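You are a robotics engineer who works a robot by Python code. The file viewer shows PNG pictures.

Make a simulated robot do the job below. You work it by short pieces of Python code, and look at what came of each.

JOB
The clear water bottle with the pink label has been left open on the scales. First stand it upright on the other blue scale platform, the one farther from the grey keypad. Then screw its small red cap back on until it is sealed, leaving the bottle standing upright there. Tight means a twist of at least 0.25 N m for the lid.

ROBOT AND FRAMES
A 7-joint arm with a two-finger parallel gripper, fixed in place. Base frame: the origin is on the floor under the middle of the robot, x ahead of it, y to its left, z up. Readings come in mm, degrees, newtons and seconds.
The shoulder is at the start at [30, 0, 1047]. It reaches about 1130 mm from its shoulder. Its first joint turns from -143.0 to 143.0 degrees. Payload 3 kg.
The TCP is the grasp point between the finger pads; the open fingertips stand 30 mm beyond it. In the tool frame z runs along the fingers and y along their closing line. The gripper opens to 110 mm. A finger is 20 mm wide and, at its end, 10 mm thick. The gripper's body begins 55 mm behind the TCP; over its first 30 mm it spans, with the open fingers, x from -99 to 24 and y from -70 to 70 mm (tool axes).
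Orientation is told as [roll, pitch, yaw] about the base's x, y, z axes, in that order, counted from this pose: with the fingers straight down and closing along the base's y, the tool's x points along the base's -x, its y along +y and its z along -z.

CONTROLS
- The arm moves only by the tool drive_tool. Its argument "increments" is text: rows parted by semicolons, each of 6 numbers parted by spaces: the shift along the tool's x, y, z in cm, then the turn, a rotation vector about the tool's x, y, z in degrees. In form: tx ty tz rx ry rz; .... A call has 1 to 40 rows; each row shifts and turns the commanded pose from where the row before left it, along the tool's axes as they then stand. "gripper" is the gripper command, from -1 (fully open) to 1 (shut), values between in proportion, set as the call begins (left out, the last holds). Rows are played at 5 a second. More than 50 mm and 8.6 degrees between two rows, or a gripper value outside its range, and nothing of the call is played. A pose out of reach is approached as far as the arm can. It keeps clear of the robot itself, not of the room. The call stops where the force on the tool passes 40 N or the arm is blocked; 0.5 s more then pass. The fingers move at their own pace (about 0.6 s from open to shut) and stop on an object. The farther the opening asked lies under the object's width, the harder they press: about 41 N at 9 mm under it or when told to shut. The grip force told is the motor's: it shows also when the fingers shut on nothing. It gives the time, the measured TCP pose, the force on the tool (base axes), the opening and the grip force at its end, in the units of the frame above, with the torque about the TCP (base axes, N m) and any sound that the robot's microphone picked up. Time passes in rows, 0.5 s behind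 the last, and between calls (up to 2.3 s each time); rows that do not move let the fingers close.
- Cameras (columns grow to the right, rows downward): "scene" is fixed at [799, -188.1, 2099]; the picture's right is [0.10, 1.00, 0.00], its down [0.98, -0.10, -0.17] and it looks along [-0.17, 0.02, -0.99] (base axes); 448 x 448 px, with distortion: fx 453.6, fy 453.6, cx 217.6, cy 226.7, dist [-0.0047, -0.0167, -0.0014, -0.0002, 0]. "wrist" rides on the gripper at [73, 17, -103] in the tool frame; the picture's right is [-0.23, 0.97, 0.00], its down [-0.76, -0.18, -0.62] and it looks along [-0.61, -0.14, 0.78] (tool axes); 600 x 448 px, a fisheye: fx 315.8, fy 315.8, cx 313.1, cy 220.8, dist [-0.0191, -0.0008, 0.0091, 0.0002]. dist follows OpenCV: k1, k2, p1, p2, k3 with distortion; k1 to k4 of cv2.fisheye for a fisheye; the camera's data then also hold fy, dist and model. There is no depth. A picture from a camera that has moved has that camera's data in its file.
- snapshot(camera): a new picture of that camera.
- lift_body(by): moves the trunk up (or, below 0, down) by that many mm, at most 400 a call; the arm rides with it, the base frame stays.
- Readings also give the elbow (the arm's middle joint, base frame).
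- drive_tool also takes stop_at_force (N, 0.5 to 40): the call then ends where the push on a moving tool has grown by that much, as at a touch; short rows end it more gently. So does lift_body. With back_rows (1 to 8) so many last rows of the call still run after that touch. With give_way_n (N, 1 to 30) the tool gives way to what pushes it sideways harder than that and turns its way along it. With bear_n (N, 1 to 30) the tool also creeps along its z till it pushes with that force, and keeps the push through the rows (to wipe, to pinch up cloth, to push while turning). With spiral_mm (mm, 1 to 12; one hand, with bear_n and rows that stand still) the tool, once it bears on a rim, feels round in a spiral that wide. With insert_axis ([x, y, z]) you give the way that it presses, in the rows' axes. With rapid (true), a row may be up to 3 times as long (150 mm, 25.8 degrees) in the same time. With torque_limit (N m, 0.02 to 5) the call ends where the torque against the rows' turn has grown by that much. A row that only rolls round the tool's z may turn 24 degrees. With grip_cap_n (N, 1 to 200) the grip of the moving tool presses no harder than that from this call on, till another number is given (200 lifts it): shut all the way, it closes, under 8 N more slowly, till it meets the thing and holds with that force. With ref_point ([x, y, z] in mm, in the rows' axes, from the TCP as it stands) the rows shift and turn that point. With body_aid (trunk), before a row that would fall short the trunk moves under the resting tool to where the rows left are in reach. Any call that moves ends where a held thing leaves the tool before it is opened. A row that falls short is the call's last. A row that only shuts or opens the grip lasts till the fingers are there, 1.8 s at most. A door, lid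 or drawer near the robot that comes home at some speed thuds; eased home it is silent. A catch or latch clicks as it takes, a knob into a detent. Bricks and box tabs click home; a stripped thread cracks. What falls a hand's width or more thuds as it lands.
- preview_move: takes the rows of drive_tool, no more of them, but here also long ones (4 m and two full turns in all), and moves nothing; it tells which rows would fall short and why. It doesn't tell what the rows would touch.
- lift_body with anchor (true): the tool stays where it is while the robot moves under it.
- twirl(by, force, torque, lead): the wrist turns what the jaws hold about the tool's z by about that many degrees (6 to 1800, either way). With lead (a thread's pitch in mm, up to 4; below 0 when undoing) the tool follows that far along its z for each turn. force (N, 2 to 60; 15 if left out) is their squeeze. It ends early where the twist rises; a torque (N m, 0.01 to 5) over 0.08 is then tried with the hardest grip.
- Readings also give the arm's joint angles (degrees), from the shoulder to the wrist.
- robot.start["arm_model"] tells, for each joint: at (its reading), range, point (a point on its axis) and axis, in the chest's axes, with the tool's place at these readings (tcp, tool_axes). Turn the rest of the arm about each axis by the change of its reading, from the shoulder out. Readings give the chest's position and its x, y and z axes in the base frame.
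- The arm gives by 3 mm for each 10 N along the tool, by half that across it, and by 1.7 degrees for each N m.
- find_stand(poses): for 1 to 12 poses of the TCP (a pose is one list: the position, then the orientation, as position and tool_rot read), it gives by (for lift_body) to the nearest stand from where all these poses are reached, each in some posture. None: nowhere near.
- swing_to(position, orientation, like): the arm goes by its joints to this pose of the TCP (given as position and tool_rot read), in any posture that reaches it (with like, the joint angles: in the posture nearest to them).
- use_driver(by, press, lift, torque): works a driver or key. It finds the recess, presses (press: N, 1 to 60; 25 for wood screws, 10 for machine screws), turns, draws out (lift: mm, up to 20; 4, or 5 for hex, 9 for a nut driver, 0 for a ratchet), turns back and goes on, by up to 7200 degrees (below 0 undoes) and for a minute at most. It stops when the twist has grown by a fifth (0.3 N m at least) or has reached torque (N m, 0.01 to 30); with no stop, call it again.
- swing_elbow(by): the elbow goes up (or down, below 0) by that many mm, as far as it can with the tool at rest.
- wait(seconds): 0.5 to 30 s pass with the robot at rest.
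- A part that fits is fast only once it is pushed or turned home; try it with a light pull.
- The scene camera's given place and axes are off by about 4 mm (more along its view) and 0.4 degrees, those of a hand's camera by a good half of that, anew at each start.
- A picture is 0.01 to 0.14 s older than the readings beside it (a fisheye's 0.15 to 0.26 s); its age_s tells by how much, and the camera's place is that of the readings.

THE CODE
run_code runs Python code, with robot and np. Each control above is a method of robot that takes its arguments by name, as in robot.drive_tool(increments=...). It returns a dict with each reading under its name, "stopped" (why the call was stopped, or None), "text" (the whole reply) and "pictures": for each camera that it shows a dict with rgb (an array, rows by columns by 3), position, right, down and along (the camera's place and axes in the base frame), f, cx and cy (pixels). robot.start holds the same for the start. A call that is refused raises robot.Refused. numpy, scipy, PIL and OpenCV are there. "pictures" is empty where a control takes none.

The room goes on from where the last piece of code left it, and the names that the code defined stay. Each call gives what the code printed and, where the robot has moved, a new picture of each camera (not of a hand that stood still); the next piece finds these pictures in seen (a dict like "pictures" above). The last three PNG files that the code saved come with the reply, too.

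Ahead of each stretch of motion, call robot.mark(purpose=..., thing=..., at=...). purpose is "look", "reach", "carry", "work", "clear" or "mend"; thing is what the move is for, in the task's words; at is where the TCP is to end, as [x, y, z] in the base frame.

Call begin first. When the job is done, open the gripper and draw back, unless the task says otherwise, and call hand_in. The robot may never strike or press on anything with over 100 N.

Request:
begin()

```text
The code runs in /workdir/runs/start0.
t: 0.0
position: [468.3, 145.0, 1385.6]
tool_rot: [0.0, 0.0, 0.1]
contact_force: [0.2, 0.6, 0.0]
ft_torque: [0.0, 0.01, 0.01]
width: 110.1
grip_force: 0.0
joint angles: [-31.8, 4.5, 7.4, 14.9, -14.9, 35.3, 24.0]
elbow: [247.9, 50.7, 1629.5]
trunk travel left (down, up): [-425.0, 65.0]
chest position: [0.4, 0.3, 1130.1]
chest axes: [[1.0, 0.0004, -0.0004], [-0.0004, 1.0, 0.0], [0.0004, 0.0, 1.0]]
at 0 s; pictures: scene, wrist
```

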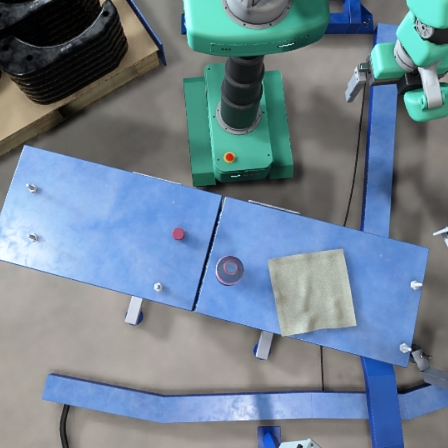

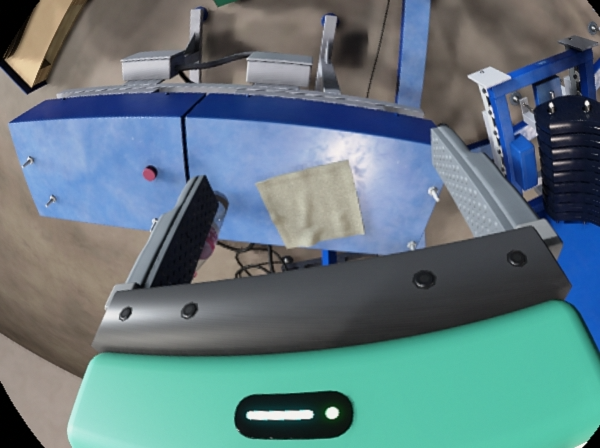

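```python
import numpy as np, cv2
from PIL import Image
s=robot.start
print({k:v for k,v in s.items() if k not in('pictures','text')})
for c,p in s['pictures'].items():
    print(c,{k:v for k,v in p.items() if k!='rgb'})
    Image.fromarray(p['rgb']).resize((p['rgb'].shape[1]*3,p['rgb'].shape[0]*3),Image.LANCZOS).save(f'{c}0.png')
im=s['pictures']['scene']['rgb']
Image.fromarray(im[200:330,150:290]).resize((1120,1040),Image.BICUBIC).save('crop.png')
```

```text
{'stopped': None, 't': 0.0, 'position': [468.3, 145.0, 1385.6], 'tool_rot': [0.0, 0.0, 0.1], 'contact_force': [0.2, 0.6, 0.0], 'ft_torque': [0.0, 0.01, 0.01], 'width': 110.1, 'grip_force': 0.0, 'joint angles': [-31.8, 4.5, 7.4, 14.9, -14.9, 35.3, 24.0], 'elbow': [247.9, 50.7, 1629.5], 'trunk travel left (down, up)': [-425.0, 65.0], 'chest position': [0.4, 0.3, 1130.1], 'chest axes': [[1.0, 0.0004, -0.0004], [-0.0004, 1.0, 0.0], [0.0004, 0.0, 1.0]], 'arm_model': {'at': [-31.78, 4.52, 7.38, 14.9, -14.92, 35.29, 24.04], 'range': [[-141.0, 141.0], [-24.0, 37.0], [-36.0, 36.0], [-17.0, 37.0], [-164.0, 164.0], [-39.0, 39.0], [-172.0, 172.0]], 'point': [[29.5, 0.0, -83.5], [43.9, 8.9, 144.3], [77.2, 18.7, 283.7], [247.2, 47.6, 499.0], [310.4, 75.8, 518.7], [465.9, 145.3, 453.4], [465.9, 145.3, 393.4]], 'axis': [[0.0004, 0.0, -1.0], [-1.5798, 2.5503, -0.0006], [1.6531, 1.0239, -0.4678], [-1.8343, 3.4139, 0.9903], [0.8781, 0.3923, 0.2739], [-1.2238, 2.739, -0.0001], [0.0005, 0.0002, -1.0]], 'slides': [False, False, False, False, False, False, False], 'tcp': [466.0, 145.3, 258.4], 'tool_axes': [[-1.0, -0.0006, -0.0005], [-0.0006, 1.0, 0.0002], [0.0005, 0.0002, -1.0]]}}
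scene {'position': array([ 799. , -188.1, 2099. ]), 'right': array([0.0971, 0.9953, 0.    ]), 'down': array([ 0.9811, -0.0957, -0.1683]), 'along': array([-0.1675,  0.0163, -0.9857]), 'f': 453.6, 'cx': 217.6, 'cy': 226.7, 'fy': 453.6, 'dist': array([-0.0047, -0.0167, -0.0014, -0.0002,  0.    ]), 'model': 'radial', 'age_s': 0.11}
wrist {'position': array([ 393.9,  160.7, 1489.2]), 'right': array([ 0.2258,  0.9742, -0.0011]), 'down': array([ 0.7612, -0.1757,  0.6243]), 'along': array([ 0.608 , -0.1419, -0.7812]), 'f': 315.8, 'cx': 313.1, 'cy': 220.8, 'fy': 315.8, 'dist': array([-0.0191, -0.0008,  0.0091,  0.0002]), 'model': 'fisheye', 'age_s': 0.181}
at 0 s; pictures: scene0.png, wrist0.png, crop.png
```

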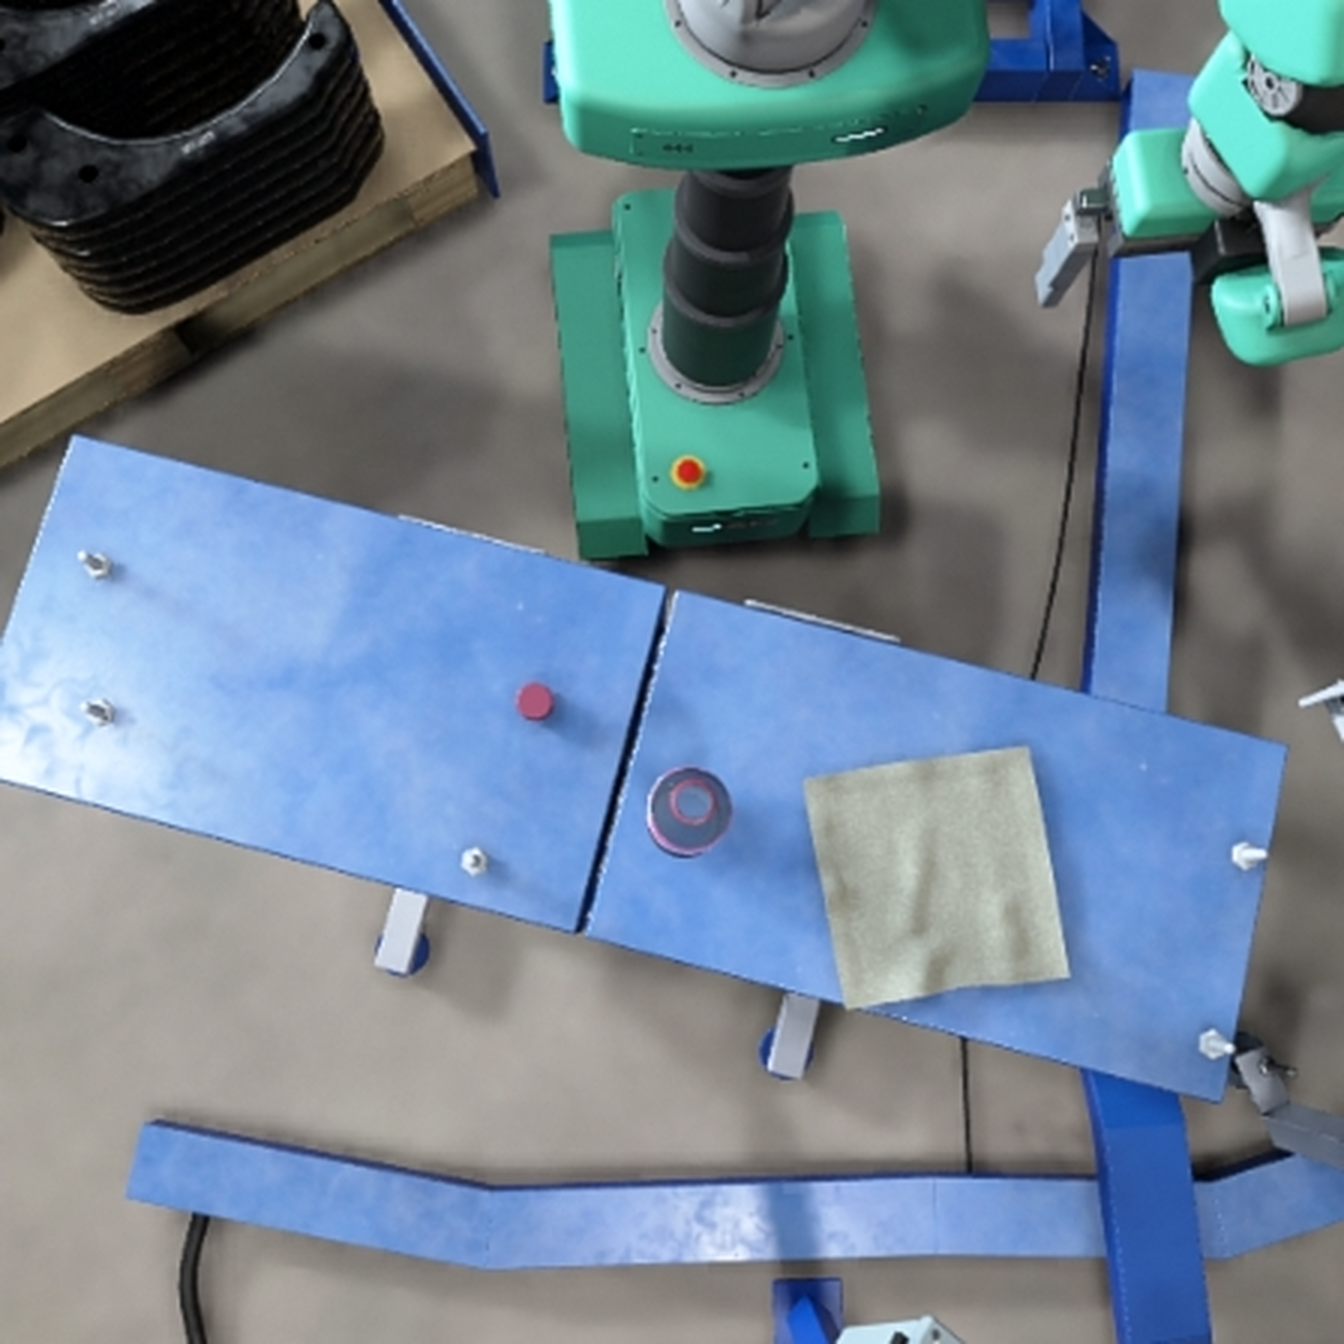

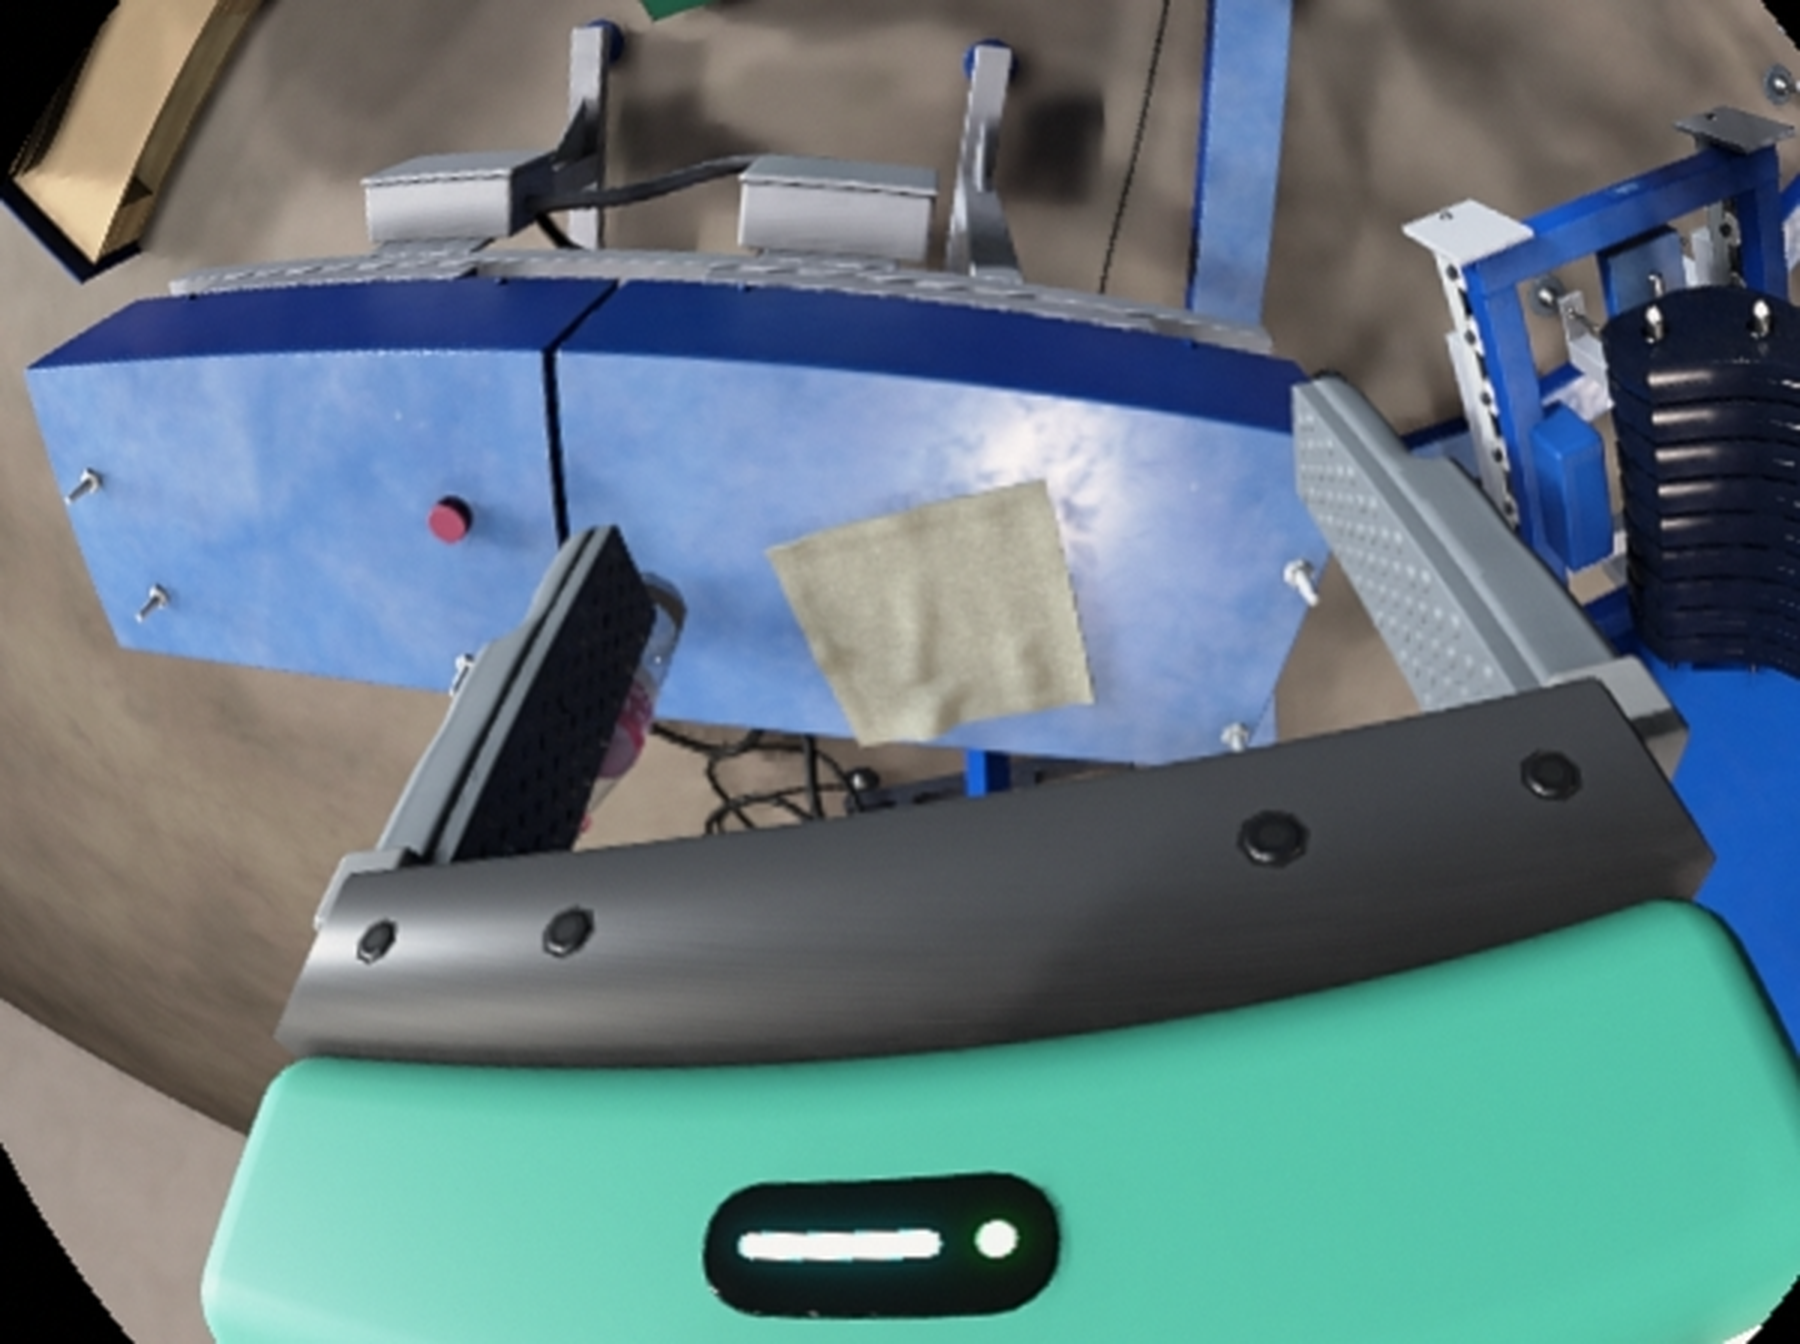

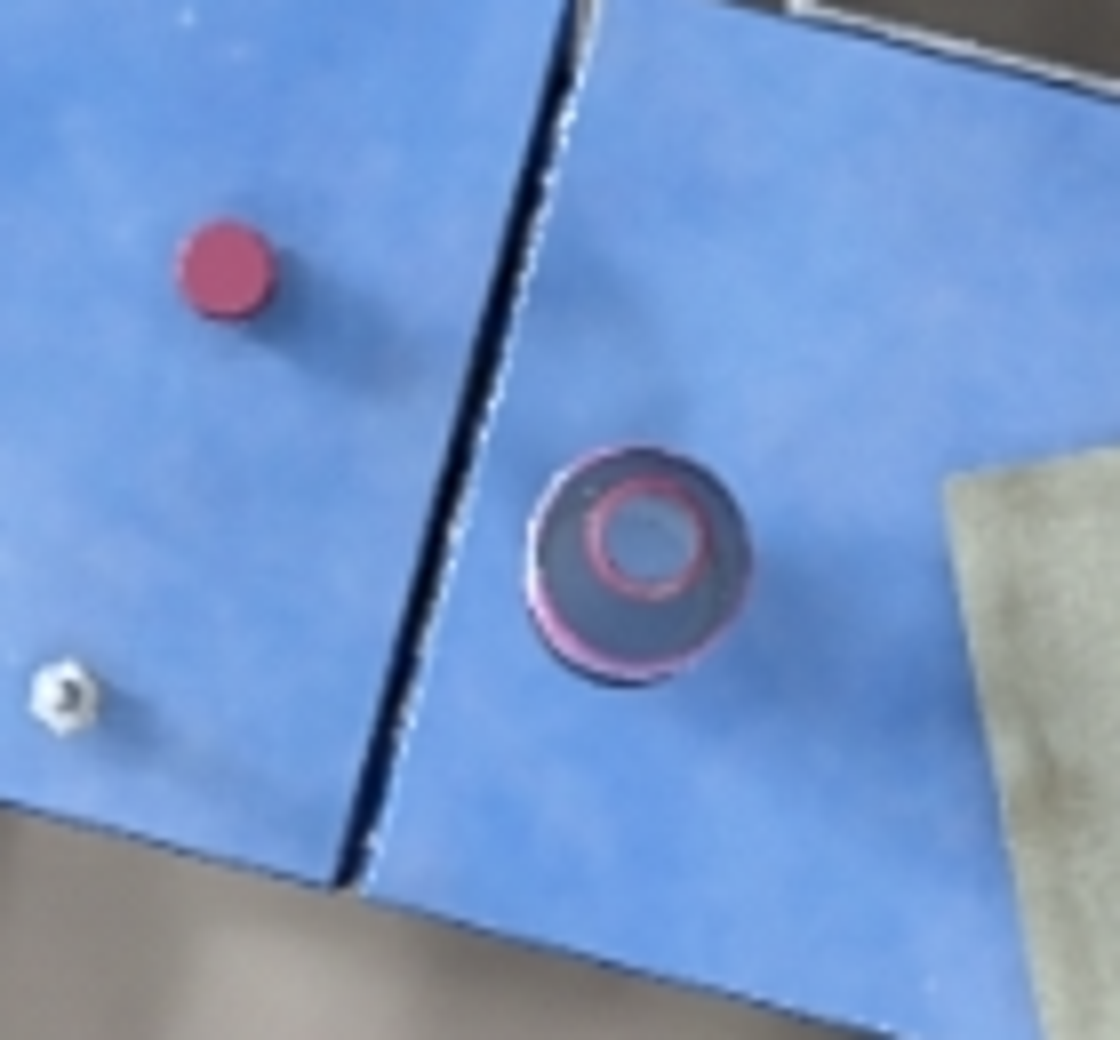

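```python
def ray(p,u,v):
    K=np.array([[p['f'],0,p['cx']],[0,p['fy'],p['cy']],[0,0,1.]])
    pt=np.array([[[u,v]]],float)
    if p['model']=='fisheye':
        xd=(u-p['cx'])/p['f']; yd=(v-p['cy'])/p['fy']; rd=np.hypot(xd,yd); k=p['dist']; th=rd
        for _ in range(30):
            th=rd/(1+k[0]*th**2+k[1]*th**4+k[2]*th**6+k[3]*th**8)
        d=np.array([np.sin(th)*xd/max(rd,1e-12),np.sin(th)*yd/max(rd,1e-12),np.cos(th)])
    else:
        n=cv2.undistortPoints(pt,K,np.array(p['dist']))[0,0]; d=np.array([n[0],n[1],1])
    w=d[0]*np.array(p['right'])+d[1]*np.array(p['down'])+d[2]*np.array(p['along'])
    return np.array(p['position'],float),w/np.linalg.norm(w)
def proj(p,X):
    X=np.atleast_2d(np.array(X,float))-np.array(p['position'])
    c=np.stack([X@p['right'],X@p['down'],X@p['along']],1)
    k=p['dist']
    if p['model']=='fisheye':
        r=np.hypot(c[:,0],c[:,1]); th=np.arctan2(r,c[:,2]); rd=th*(1+k[0]*th**2+k[1]*th**4+k[2]*th**6+k[3]*th**8)
        x=c[:,0]/r*rd; y=c[:,1]/r*rd
    else:
        x0=c[:,0]/c[:,2]; y0=c[:,1]/c[:,2]; r2=x0**2+y0**2; g=1+k[0]*r2+k[1]*r2**2+k[4]*r2**3
        x=x0*g+2*k[2]*x0*y0+k[3]*(r2+2*x0**2); y=y0*g+k[2]*(r2+2*y0**2)+2*k[3]*x0*y0
    return np.stack([p['f']*x+p['cx'],p['fy']*y+p['cy']],1)
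def tri(rays):
    A=np.zeros((3,3));b=np.zeros(3)
    for o,d in rays:
        M=np.eye(3)-np.outer(d,d);A+=M;b+=M@o
    X=np.linalg.solve(A,b)
    return X,[round(float(np.linalg.norm(np.cross(X-o,d))),1) for o,d in rays]
def atz(p,u,v,z):
    o,d=ray(p,u,v); return o+d*(z-o[2])/d[2]
S0=s['pictures']['scene'];W0=s['pictures']['wrist']
def c3(u,v): return (u+.5)/3-.5,(v+.5)/3-.5
pairs={'cap':((535,701),(448,522)),'Lcorner_nearL':((73,435),(27,371)),'Lcorner_nearR':((666,586),(545,349)),'Rcorner_nearL':((678,591),(558,350)),
'cloth1':((805,779),(767,551)),'cloth2':((1029,746),(1044,480)),'cloth3':((1070,977),(1094,702)),'cloth4':((846,1009),(861,745)),'spot':((520,606),(397,415)),'bolt':((1243,856),(1297,574))}
for k,(a,b) in pairs.items():
    print(k,*tri([ray(S0,*c3(*a)),ray(W0,*c3(*b))]))
Image.fromarray(W0['rgb'][150:300,120:270]).resize((1200,1200),Image.BICUBIC).save('crop.png')
```

```text
cap [ 611.47398525 -270.43216984  931.26256695] [4.4, 4.4]
Lcorner_nearL [ 324.49314541 -671.85161725  914.54694533] [4.3, 4.3]
Lcorner_nearR [ 516.55612233 -145.81618813  911.38985667] [5.4, 5.4]
Rcorner_nearL [ 521.20384387 -136.23262961  911.17692706] [4.3, 4.3]
cloth1 [701.44317356 -42.25219731 927.03757808] [6.0, 6.0]
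cloth2 [690.8909849  155.74536743 927.04372853] [6.5, 6.5]
cloth3 [888.29190615 161.87476381 932.21364015] [7.2, 7.2]
cloth4 [896.98707209 -29.48679556 926.35152203] [6.3, 6.3]
spot [ 522.49919501 -278.24418765  917.22892435] [3.8, 3.8]
bolt [801.74907863 326.30057091 930.83912484] [8.3, 8.3]
at 0 s; pictures: crop.png
```

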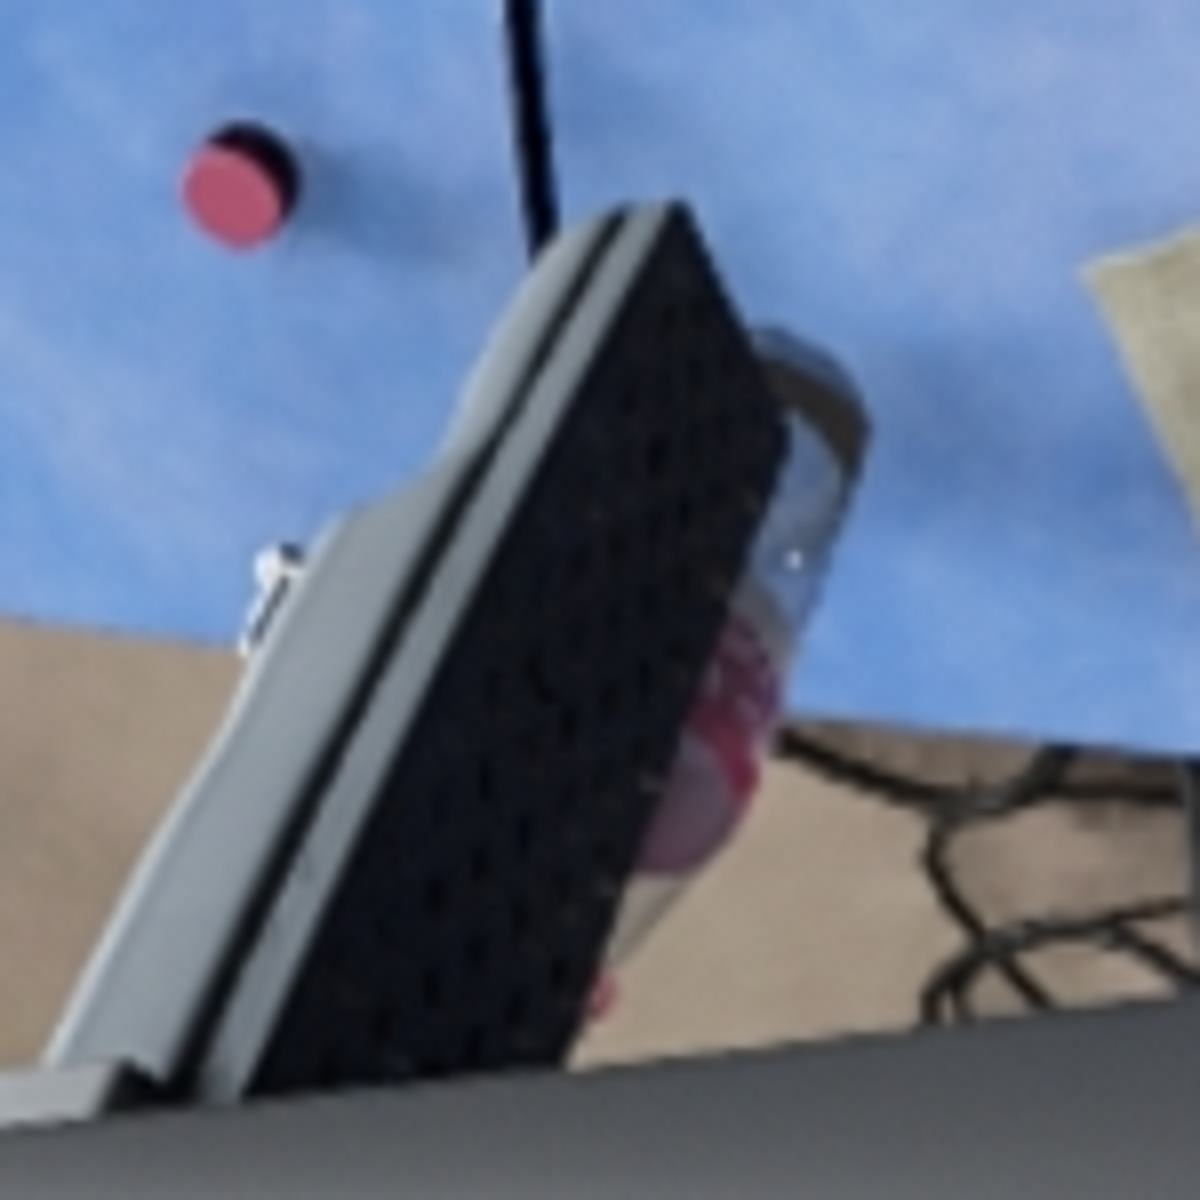

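```python
def c8(u,v,u0,v0,k=8): return u0+(u+.5)/k-.5, v0+(v+.5)/k-.5
print('ring right edge',tri([ray(S0,*c8(712,535,150,200)),ray(W0,*c8(617,995,120,150))]))
for z in (920,1000,1100,1130,1160):
    a=atz(S0,*c8(648,538,150,200),z); e=atz(S0,*c8(712,538,150,200),z)
    b=atz(S0,*c8(640,565,150,200),z); e2=atz(S0,*c8(753,565,150,200),z)
    print(z,a.round(1),2*np.linalg.norm(a-e).round(1),b.round(1),2*np.linalg.norm(b-e2).round(1))
a=atz(S0,*c8(227,268,150,200),935);e=atz(S0,*c8(276,268,150,200),935);print(a,2*np.linalg.norm(a-e))
for k,uv in {'L1':(73,435),'L2':(666,586),'L3':(577,931),'L4':(0,780),'boltL':(474,860),'b2':(98,711),'b3':(95,563)}.items(): print(k,atz(S0,*c3(*uv),918).round())
import inspect
print([m for m in dir(robot) if not m.startswith('_')])
```

```text
ring right edge (array([ 729.47275912, -131.64068837, 1142.56319602]), [6.4, 6.4])
920 [ 707.2 -145.3  920. ] 41.6 [ 715.6 -148.8  920. ] 73.4
1000 [ 713.4 -148.2 1000. ] 38.8 [ 721.3 -151.5 1000. ] 68.4
1100 [ 721.2 -151.9 1100. ] 35.2 [ 728.4 -154.8 1100. ] 62.2
1130 [ 723.5 -153.  1130. ] 34.2 [ 730.5 -155.8 1130. ] 60.2
1160 [ 725.9 -154.  1160. ] 33.2 [ 732.6 -156.8 1160. ] 58.4
[ 607.89740162 -273.00768944  935.        ] 31.81693023660826
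L1 [ 321. -672.  918.]
L2 [ 514. -149.  918.]
L3 [ 808. -255.  918.]
L4 [ 630. -744.  918.]
boltL [ 739. -338.  918.]
b2 [ 578. -657.  918.]
b3 [ 443. -656.  918.]
['Refused', 'start']
at 0 s; pictures: none, as the robot has not moved
```

```python
from scipy.spatial.transform import Rotation as Rot
R0=np.diag([-1.,1,-1])
def Rof(rpy): return Rot.from_euler('xyz',rpy,degrees=True).as_matrix()@R0
cur={'p':np.array(s['position']),'R':Rof(s['tool_rot'])}
log=[]
def upd(r):
    cur['p']=np.array(r['position']);cur['R']=Rof(r['tool_rot']);cur['r']=r;log.append(r)
    print({k:v for k,v in r.items() if k not in('pictures','text','chest axes','chest position')})
    return r
def rows_from(poses):
    p,R=cur['p'],cur['R'];out=[]
    for q,Q in poses:
        t=R.T@(q-p)/10; w=Rot.from_matrix(R.T@Q).as_rotvec(degrees=True)
        out.append(' '.join(f'{x:.4f}' for x in [*t,*w])); p,R=q,Q
    return '; '.join(out)
def path(way,rpy=None,step=30,astep=6,n=None,yaw_turn=None):
    # smooth path through way points (corners rounded), eased in and out
    P=np.array([cur['p']]+[np.array(w,float) for w in way])
    for _ in range(3):
        if len(P)>2:
            Q=[P[0]]
            for i in range(len(P)-1):
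                if i>0: Q.append(.75*P[i]+.25*P[i+1])
                if i<len(P)-2: Q.append(.25*P[i]+.75*P[i+1])
            Q.append(P[-1]);P=np.array(Q)
    L=np.r_[0,np.cumsum(np.linalg.norm(np.diff(P,axis=0),axis=1))]
    R1=cur['R'] if rpy is None else Rof(rpy)
    w=Rot.from_matrix(cur['R'].T@R1).as_rotvec()
    if n is None: n=int(max(2,np.ceil(1.3*L[-1]/step),np.ceil(1.3*np.degrees(np.linalg.norm(w))/astep)))
    u=np.linspace(0,1,n+1)[1:]; e=.5*u+.5*(3*u**2-2*u**3)
    return [(np.array([np.interp(x*L[-1],L,P[:,i]) for i in range(3)]),cur['R']@Rot.from_rotvec(w*x).as_matrix()) for x in e]
def go(way,rpy=None,step=30,astep=6,n=None,hold=0,**kw):
    ps=path(way,rpy,step,astep,n); ps+= [ps[-1]]*hold
    return upd(robot.drive_tool(increments=rows_from(ps),**kw))
def grip_for(w): return 1-2*w/110
def save(p,name,box=None,k=3):
    im=p['rgb'] if box is None else p['rgb'][box[1]:box[3],box[0]:box[2]]
    Image.fromarray(im).resize((im.shape[1]*k,im.shape[0]*k),Image.BICUBIC).save(name)
print(robot.preview_move(increments=rows_from(path([[640,-110,1280],[724,-153,1210],[724,-153,1130]],[0,0,0])))['text'])
robot.mark(purpose='reach',thing='clear water bottle with the pink label',at=[650,-125,1260])
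r=go([[650,-125,1260]],[0,0,0],step=40)
```

```text
every row is in reach
{'stopped': None, 't': 3.7, 'position': [648.8, -125.8, 1260.7], 'tool_rot': [0.0, 0.0, 0.1], 'contact_force': [-0.5, 0.0, 0.6], 'ft_torque': [0.02, -0.01, 0.02], 'width': 110.1, 'grip_force': 0.1, 'joint angles': [-16.6, 14.8, 16.4, 5.8, -23.6, 35.4, -14.6], 'elbow': [415.0, -64.9, 1502.8], "joints allow a turn about the tool's z of": [190.0, -160.0], 'trunk travel left (down, up)': [-425.0, 65.0]}
at 4 s; pictures: scene, wrist
```

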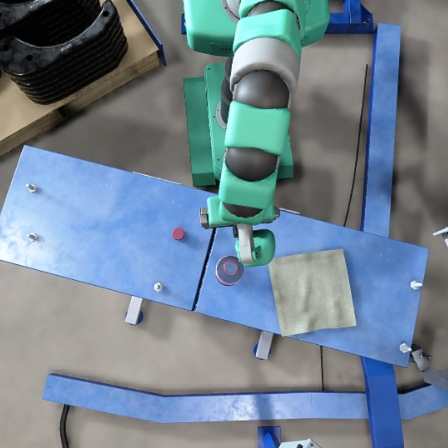

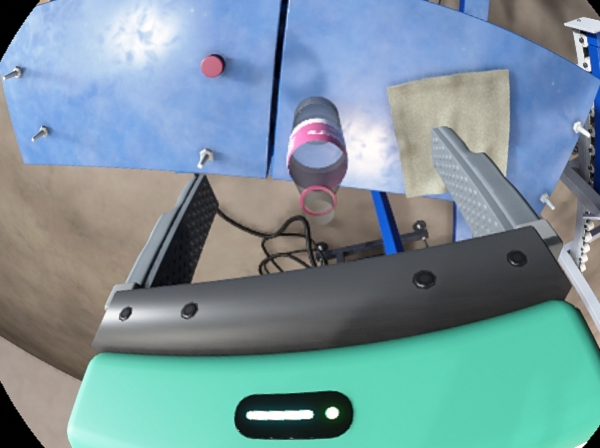

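```python
W1=seen['wrist'];S1=seen['scene']
print(W1['position'],W1['age_s'])
save(W1,'a.png',(260,85,380,235),8)
save(W1,'b.png',(180,35,250,105),12)
save(W1,'c.png',None,3)
```

```text
[ 576.8 -109.5 1363.4] 0.177
at 4 s; pictures: a.png, b.png, c.png
```

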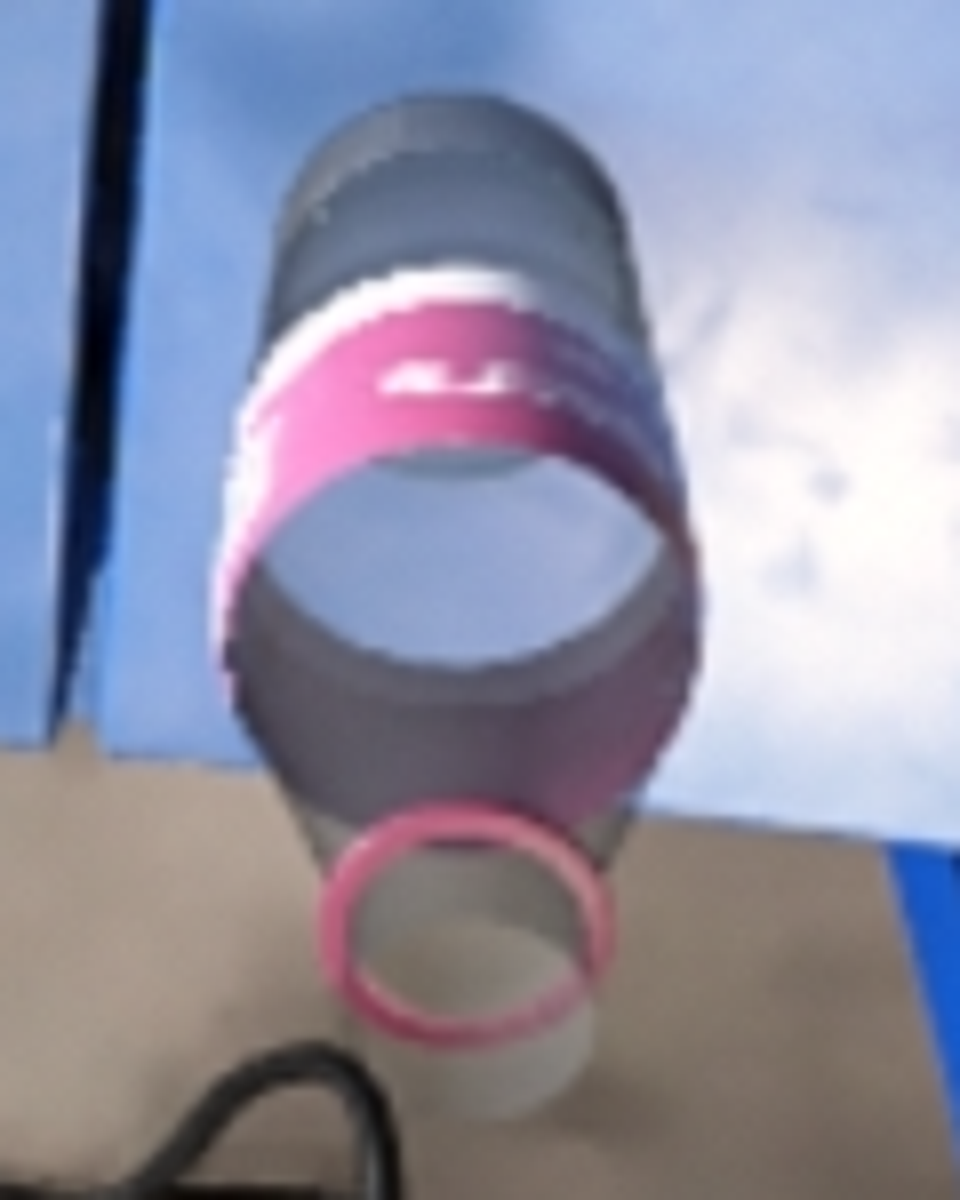

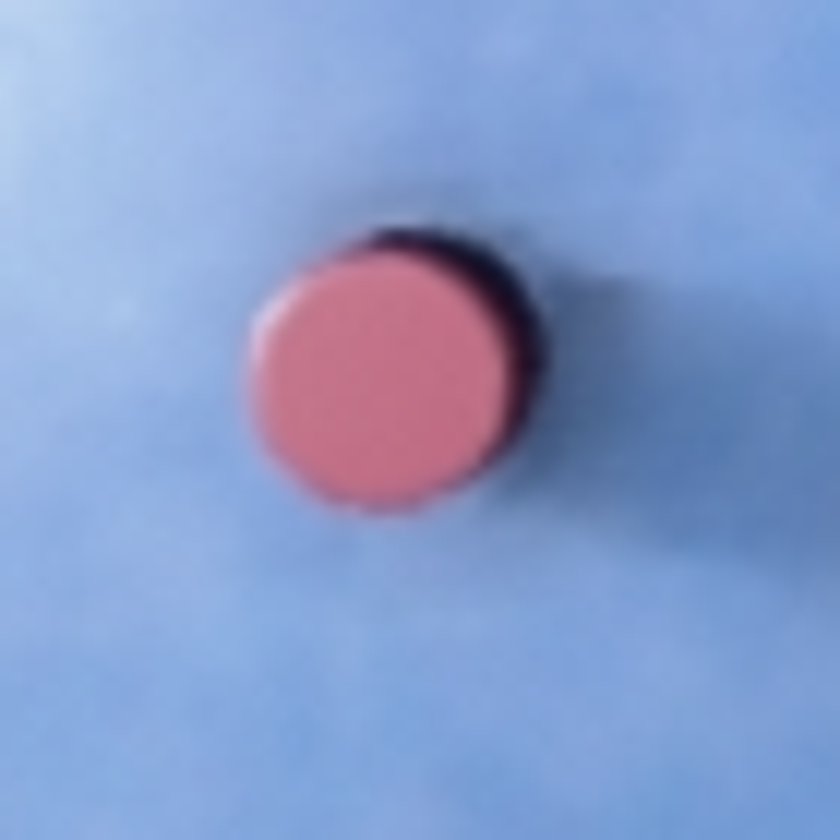

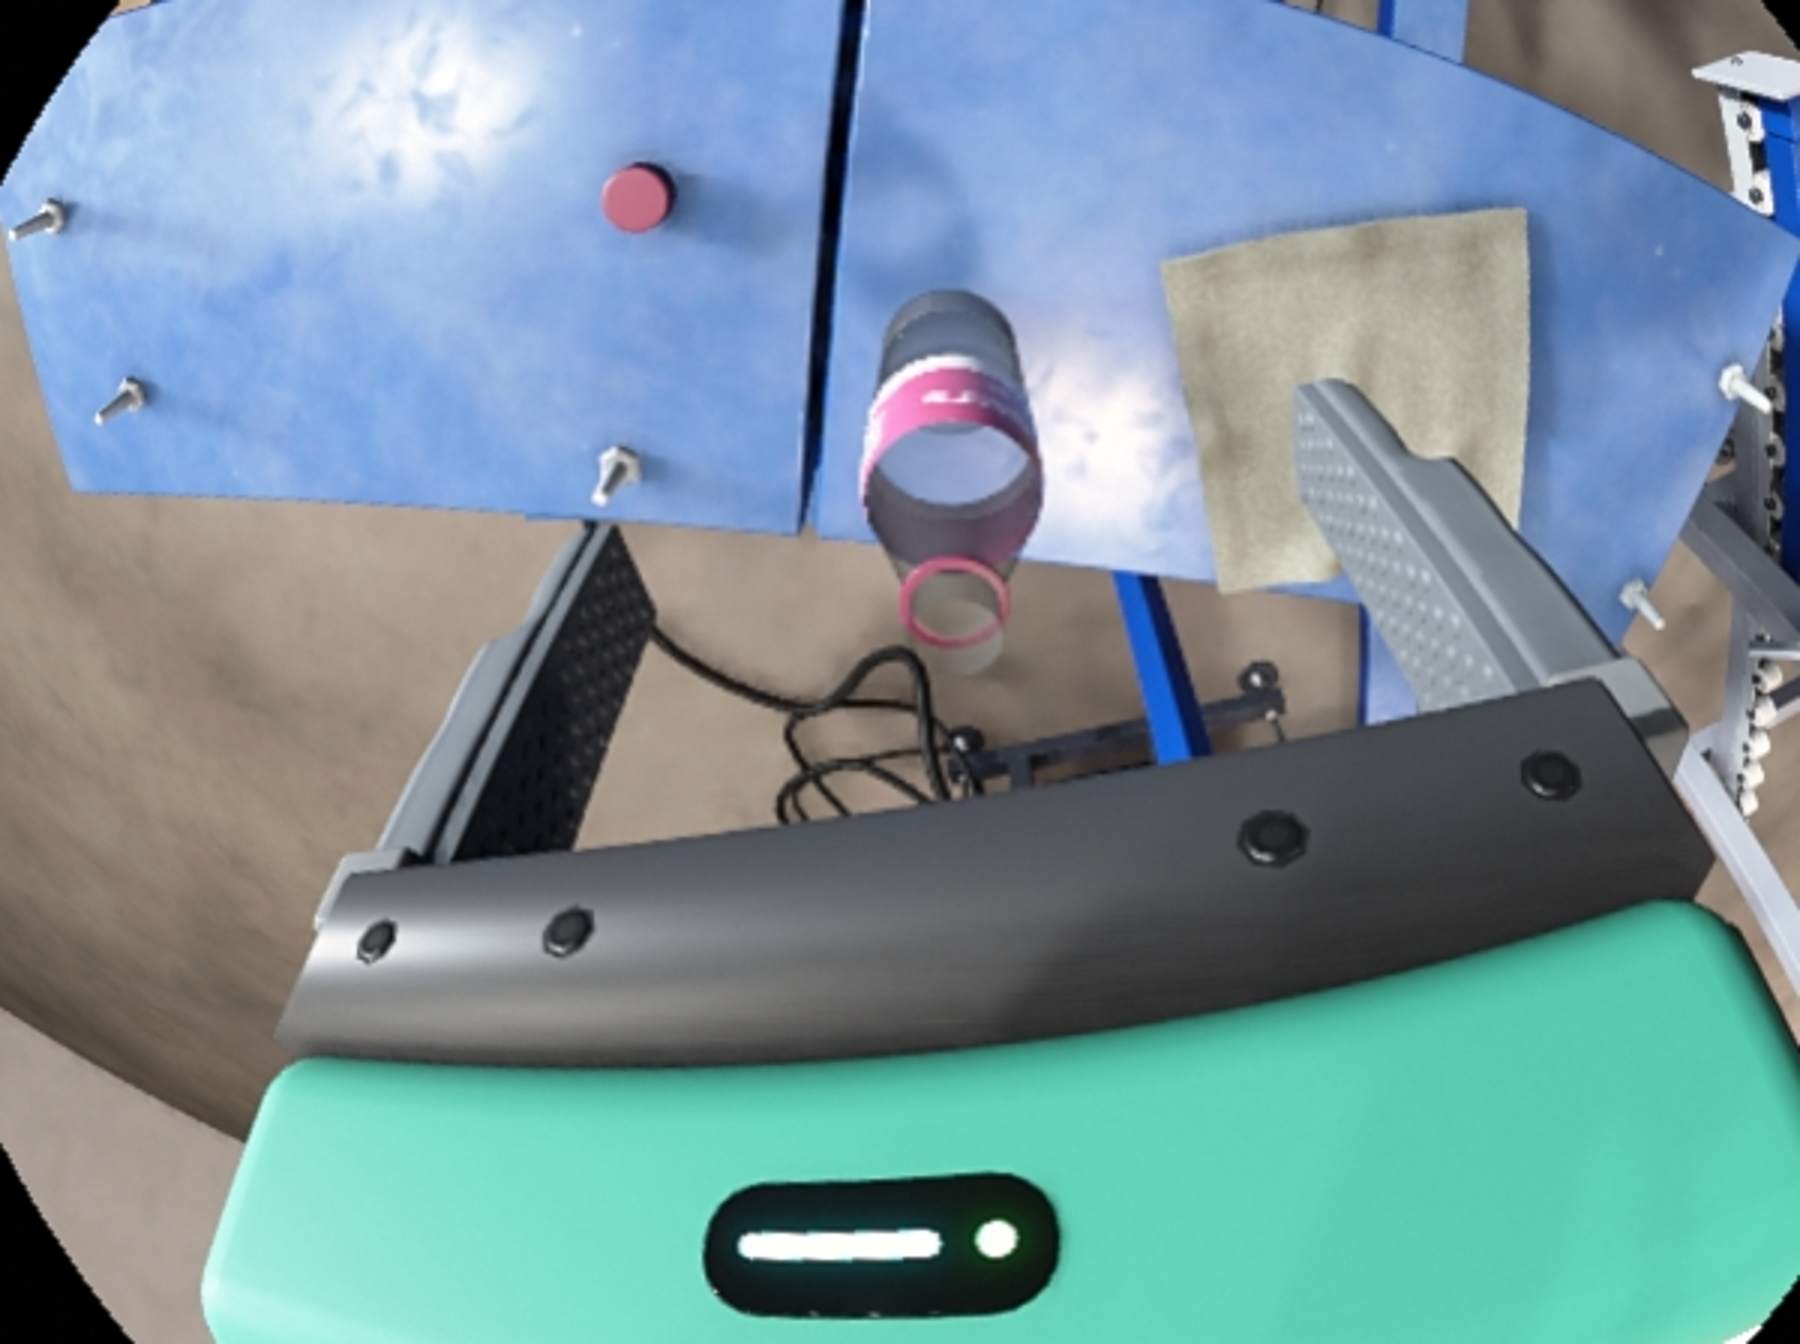

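```python
ringW1=c8(466,926,260,85); capW1=c8(380,381,180,35,12); capW0=c8(232,197,120,150); capS=c8(227,268,150,200); ringS=c8(648,538,150,200)
print('ring S,W1',tri([ray(S0,*ringS),ray(W1,*ringW1)]))
print('cap W0,W1',tri([ray(W0,*capW0),ray(W1,*capW1)]))
print('cap S,W1',tri([ray(S0,*capS),ray(W1,*capW1)]))
for k,(a,b,c) in {'cloth1':((805,779),(767,551),(1162,263)),'cloth2':((1029,746),(1044,480),(1526,208)),'cloth4':((846,1009),(861,745),(1222,592)),'spot':((520,606),(397,415),(577,31))}.items():
    print(k,tri([ray(W0,*c3(*b)),ray(W1,*c3(*c))]),tri([ray(S0,*c3(*a)),ray(W1,*c3(*c))]))
print('L3',tri([ray(S0,*c3(577,931)),ray(W1,*c3(797,533))]))
for z in (1110,1120,1130,1140,1150):
    a=atz(W1,*ringW1,z); l=atz(W1,*c8(318,920,260,85),z); rr=atz(W1,*c8(615,930,260,85),z)
    print(z,a.round(1),np.linalg.norm(l-rr).round(1), atz(W1,*c8(478,1020,260,85),z+15).round(1))
for z in (905,915,925):
    print(z,[atz(W1,*c8(u,v,260,85),z).round(1) for u,v in [(450,92),(280,235),(625,225),(455,478)]])
```

```text
ring S,W1 (array([ 725.92377409, -146.86715317, 1141.4526498 ]), [6.7, 6.7])
cap W0,W1 (array([ 611.50066476, -259.02025247,  943.1847779 ]), [1.1, 1.1])
cap S,W1 (array([ 610.06263012, -270.16729159,  921.26377677]), [5.8, 5.8])
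cloth1 (array([700.49212529, -33.98540782, 936.5590772 ]), [0.6, 0.6]) (array([698.57077002, -42.66699835, 947.71088886]), [7.0, 7.0])
cloth2 (array([689.66851118, 161.8396593 , 937.79270766]), [1.1, 1.1]) (array([687.92268096, 144.14529539, 959.65468143]), [5.1, 5.1])
cloth4 (array([892.23702345, -20.99505138, 936.59432371]), [0.4, 0.4]) (array([892.13737166, -28.83410544, 937.73059313]), [7.7, 7.7])
spot (array([ 523.73743585, -264.97742943,  929.10332141]), [1.7, 1.7]) (array([ 515.86920955, -281.1489545 ,  885.76213011]), [4.3, 4.3])
L3 (array([ 809.97913377, -249.45415361,  921.89569337]), [5.8, 5.8])
1110 [ 748.9 -144.8 1110. ] 36.3 [ 752.2 -144.2 1125. ]
1120 [ 742.1 -143.4 1120. ] 34.9 [ 744.8 -142.8 1135. ]
1130 [ 735.3 -142.  1130. ] 33.4 [ 737.5 -141.3 1145. ]
1140 [ 728.5 -140.6 1140. ] 32.0 [ 730.1 -139.9 1155. ]
1150 [ 721.7 -139.2 1150. ] 30.6 [ 722.7 -138.4 1165. ]
905 [array([ 703.5, -134.8,  905. ]), array([ 724.1, -172.4,  905. ]), array([ 736.7, -108.5,  905. ]), array([ 781.9, -151.7,  905. ])]
915 [array([ 700.8, -134.2,  915. ]), array([ 720.8, -171. ,  915. ]), array([ 733.2, -108.5,  915. ]), array([ 777.4, -150.8,  915. ])]
925 [array([ 698. , -133.7,  925. ]), array([ 717.6, -169.7,  925. ]), array([ 729.7, -108.5,  925. ]), array([ 772.9, -149.9,  925. ])]
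at 4 s; pictures: none, as the robot has not moved
```

```python
robot.mark(purpose='reach',thing='clear water bottle with the pink label',at=[727,-141,1212])
r=go([[715,-140,1240],[727,-141,1212]],[0,0,0],step=30,gripper=grip_for(70))
```

```text
{'stopped': None, 't': 5.2, 'position': [726.5, -140.7, 1213.5], 'tool_rot': [0.0, 0.1, 0.1], 'contact_force': [-0.1, 0.5, -0.6], 'ft_torque': [0.02, -0.02, -0.01], 'width': 70.0, 'grip_force': 0.1, 'joint angles': [6.3, 22.4, 3.1, -1.0, -2.7, 38.8, -13.3], 'elbow': [494.2, -89.1, 1421.6], "joints allow a turn about the tool's z of": [180.0, -160.0], 'trunk travel left (down, up)': [-425.0, 65.0]}
at 5 s; pictures: scene, wrist
```

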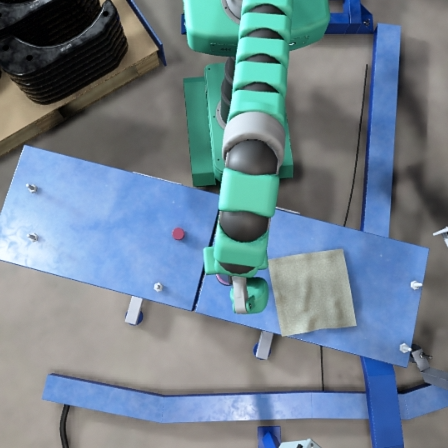

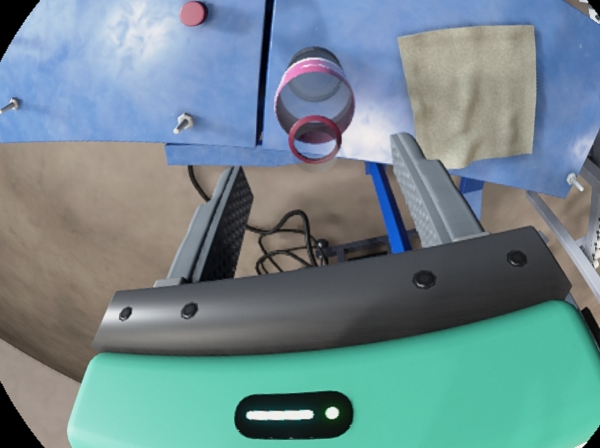

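```python
W2=seen['wrist'];S2=seen['scene']
print(W2['position'],W2['age_s'])
save(W2,'a.png',(255,30,395,210),7)
save(W2,'c.png',None,3)
```

```text
[ 654.1 -125.6 1315.8] 0.195
at 5 s; pictures: a.png, c.png
```

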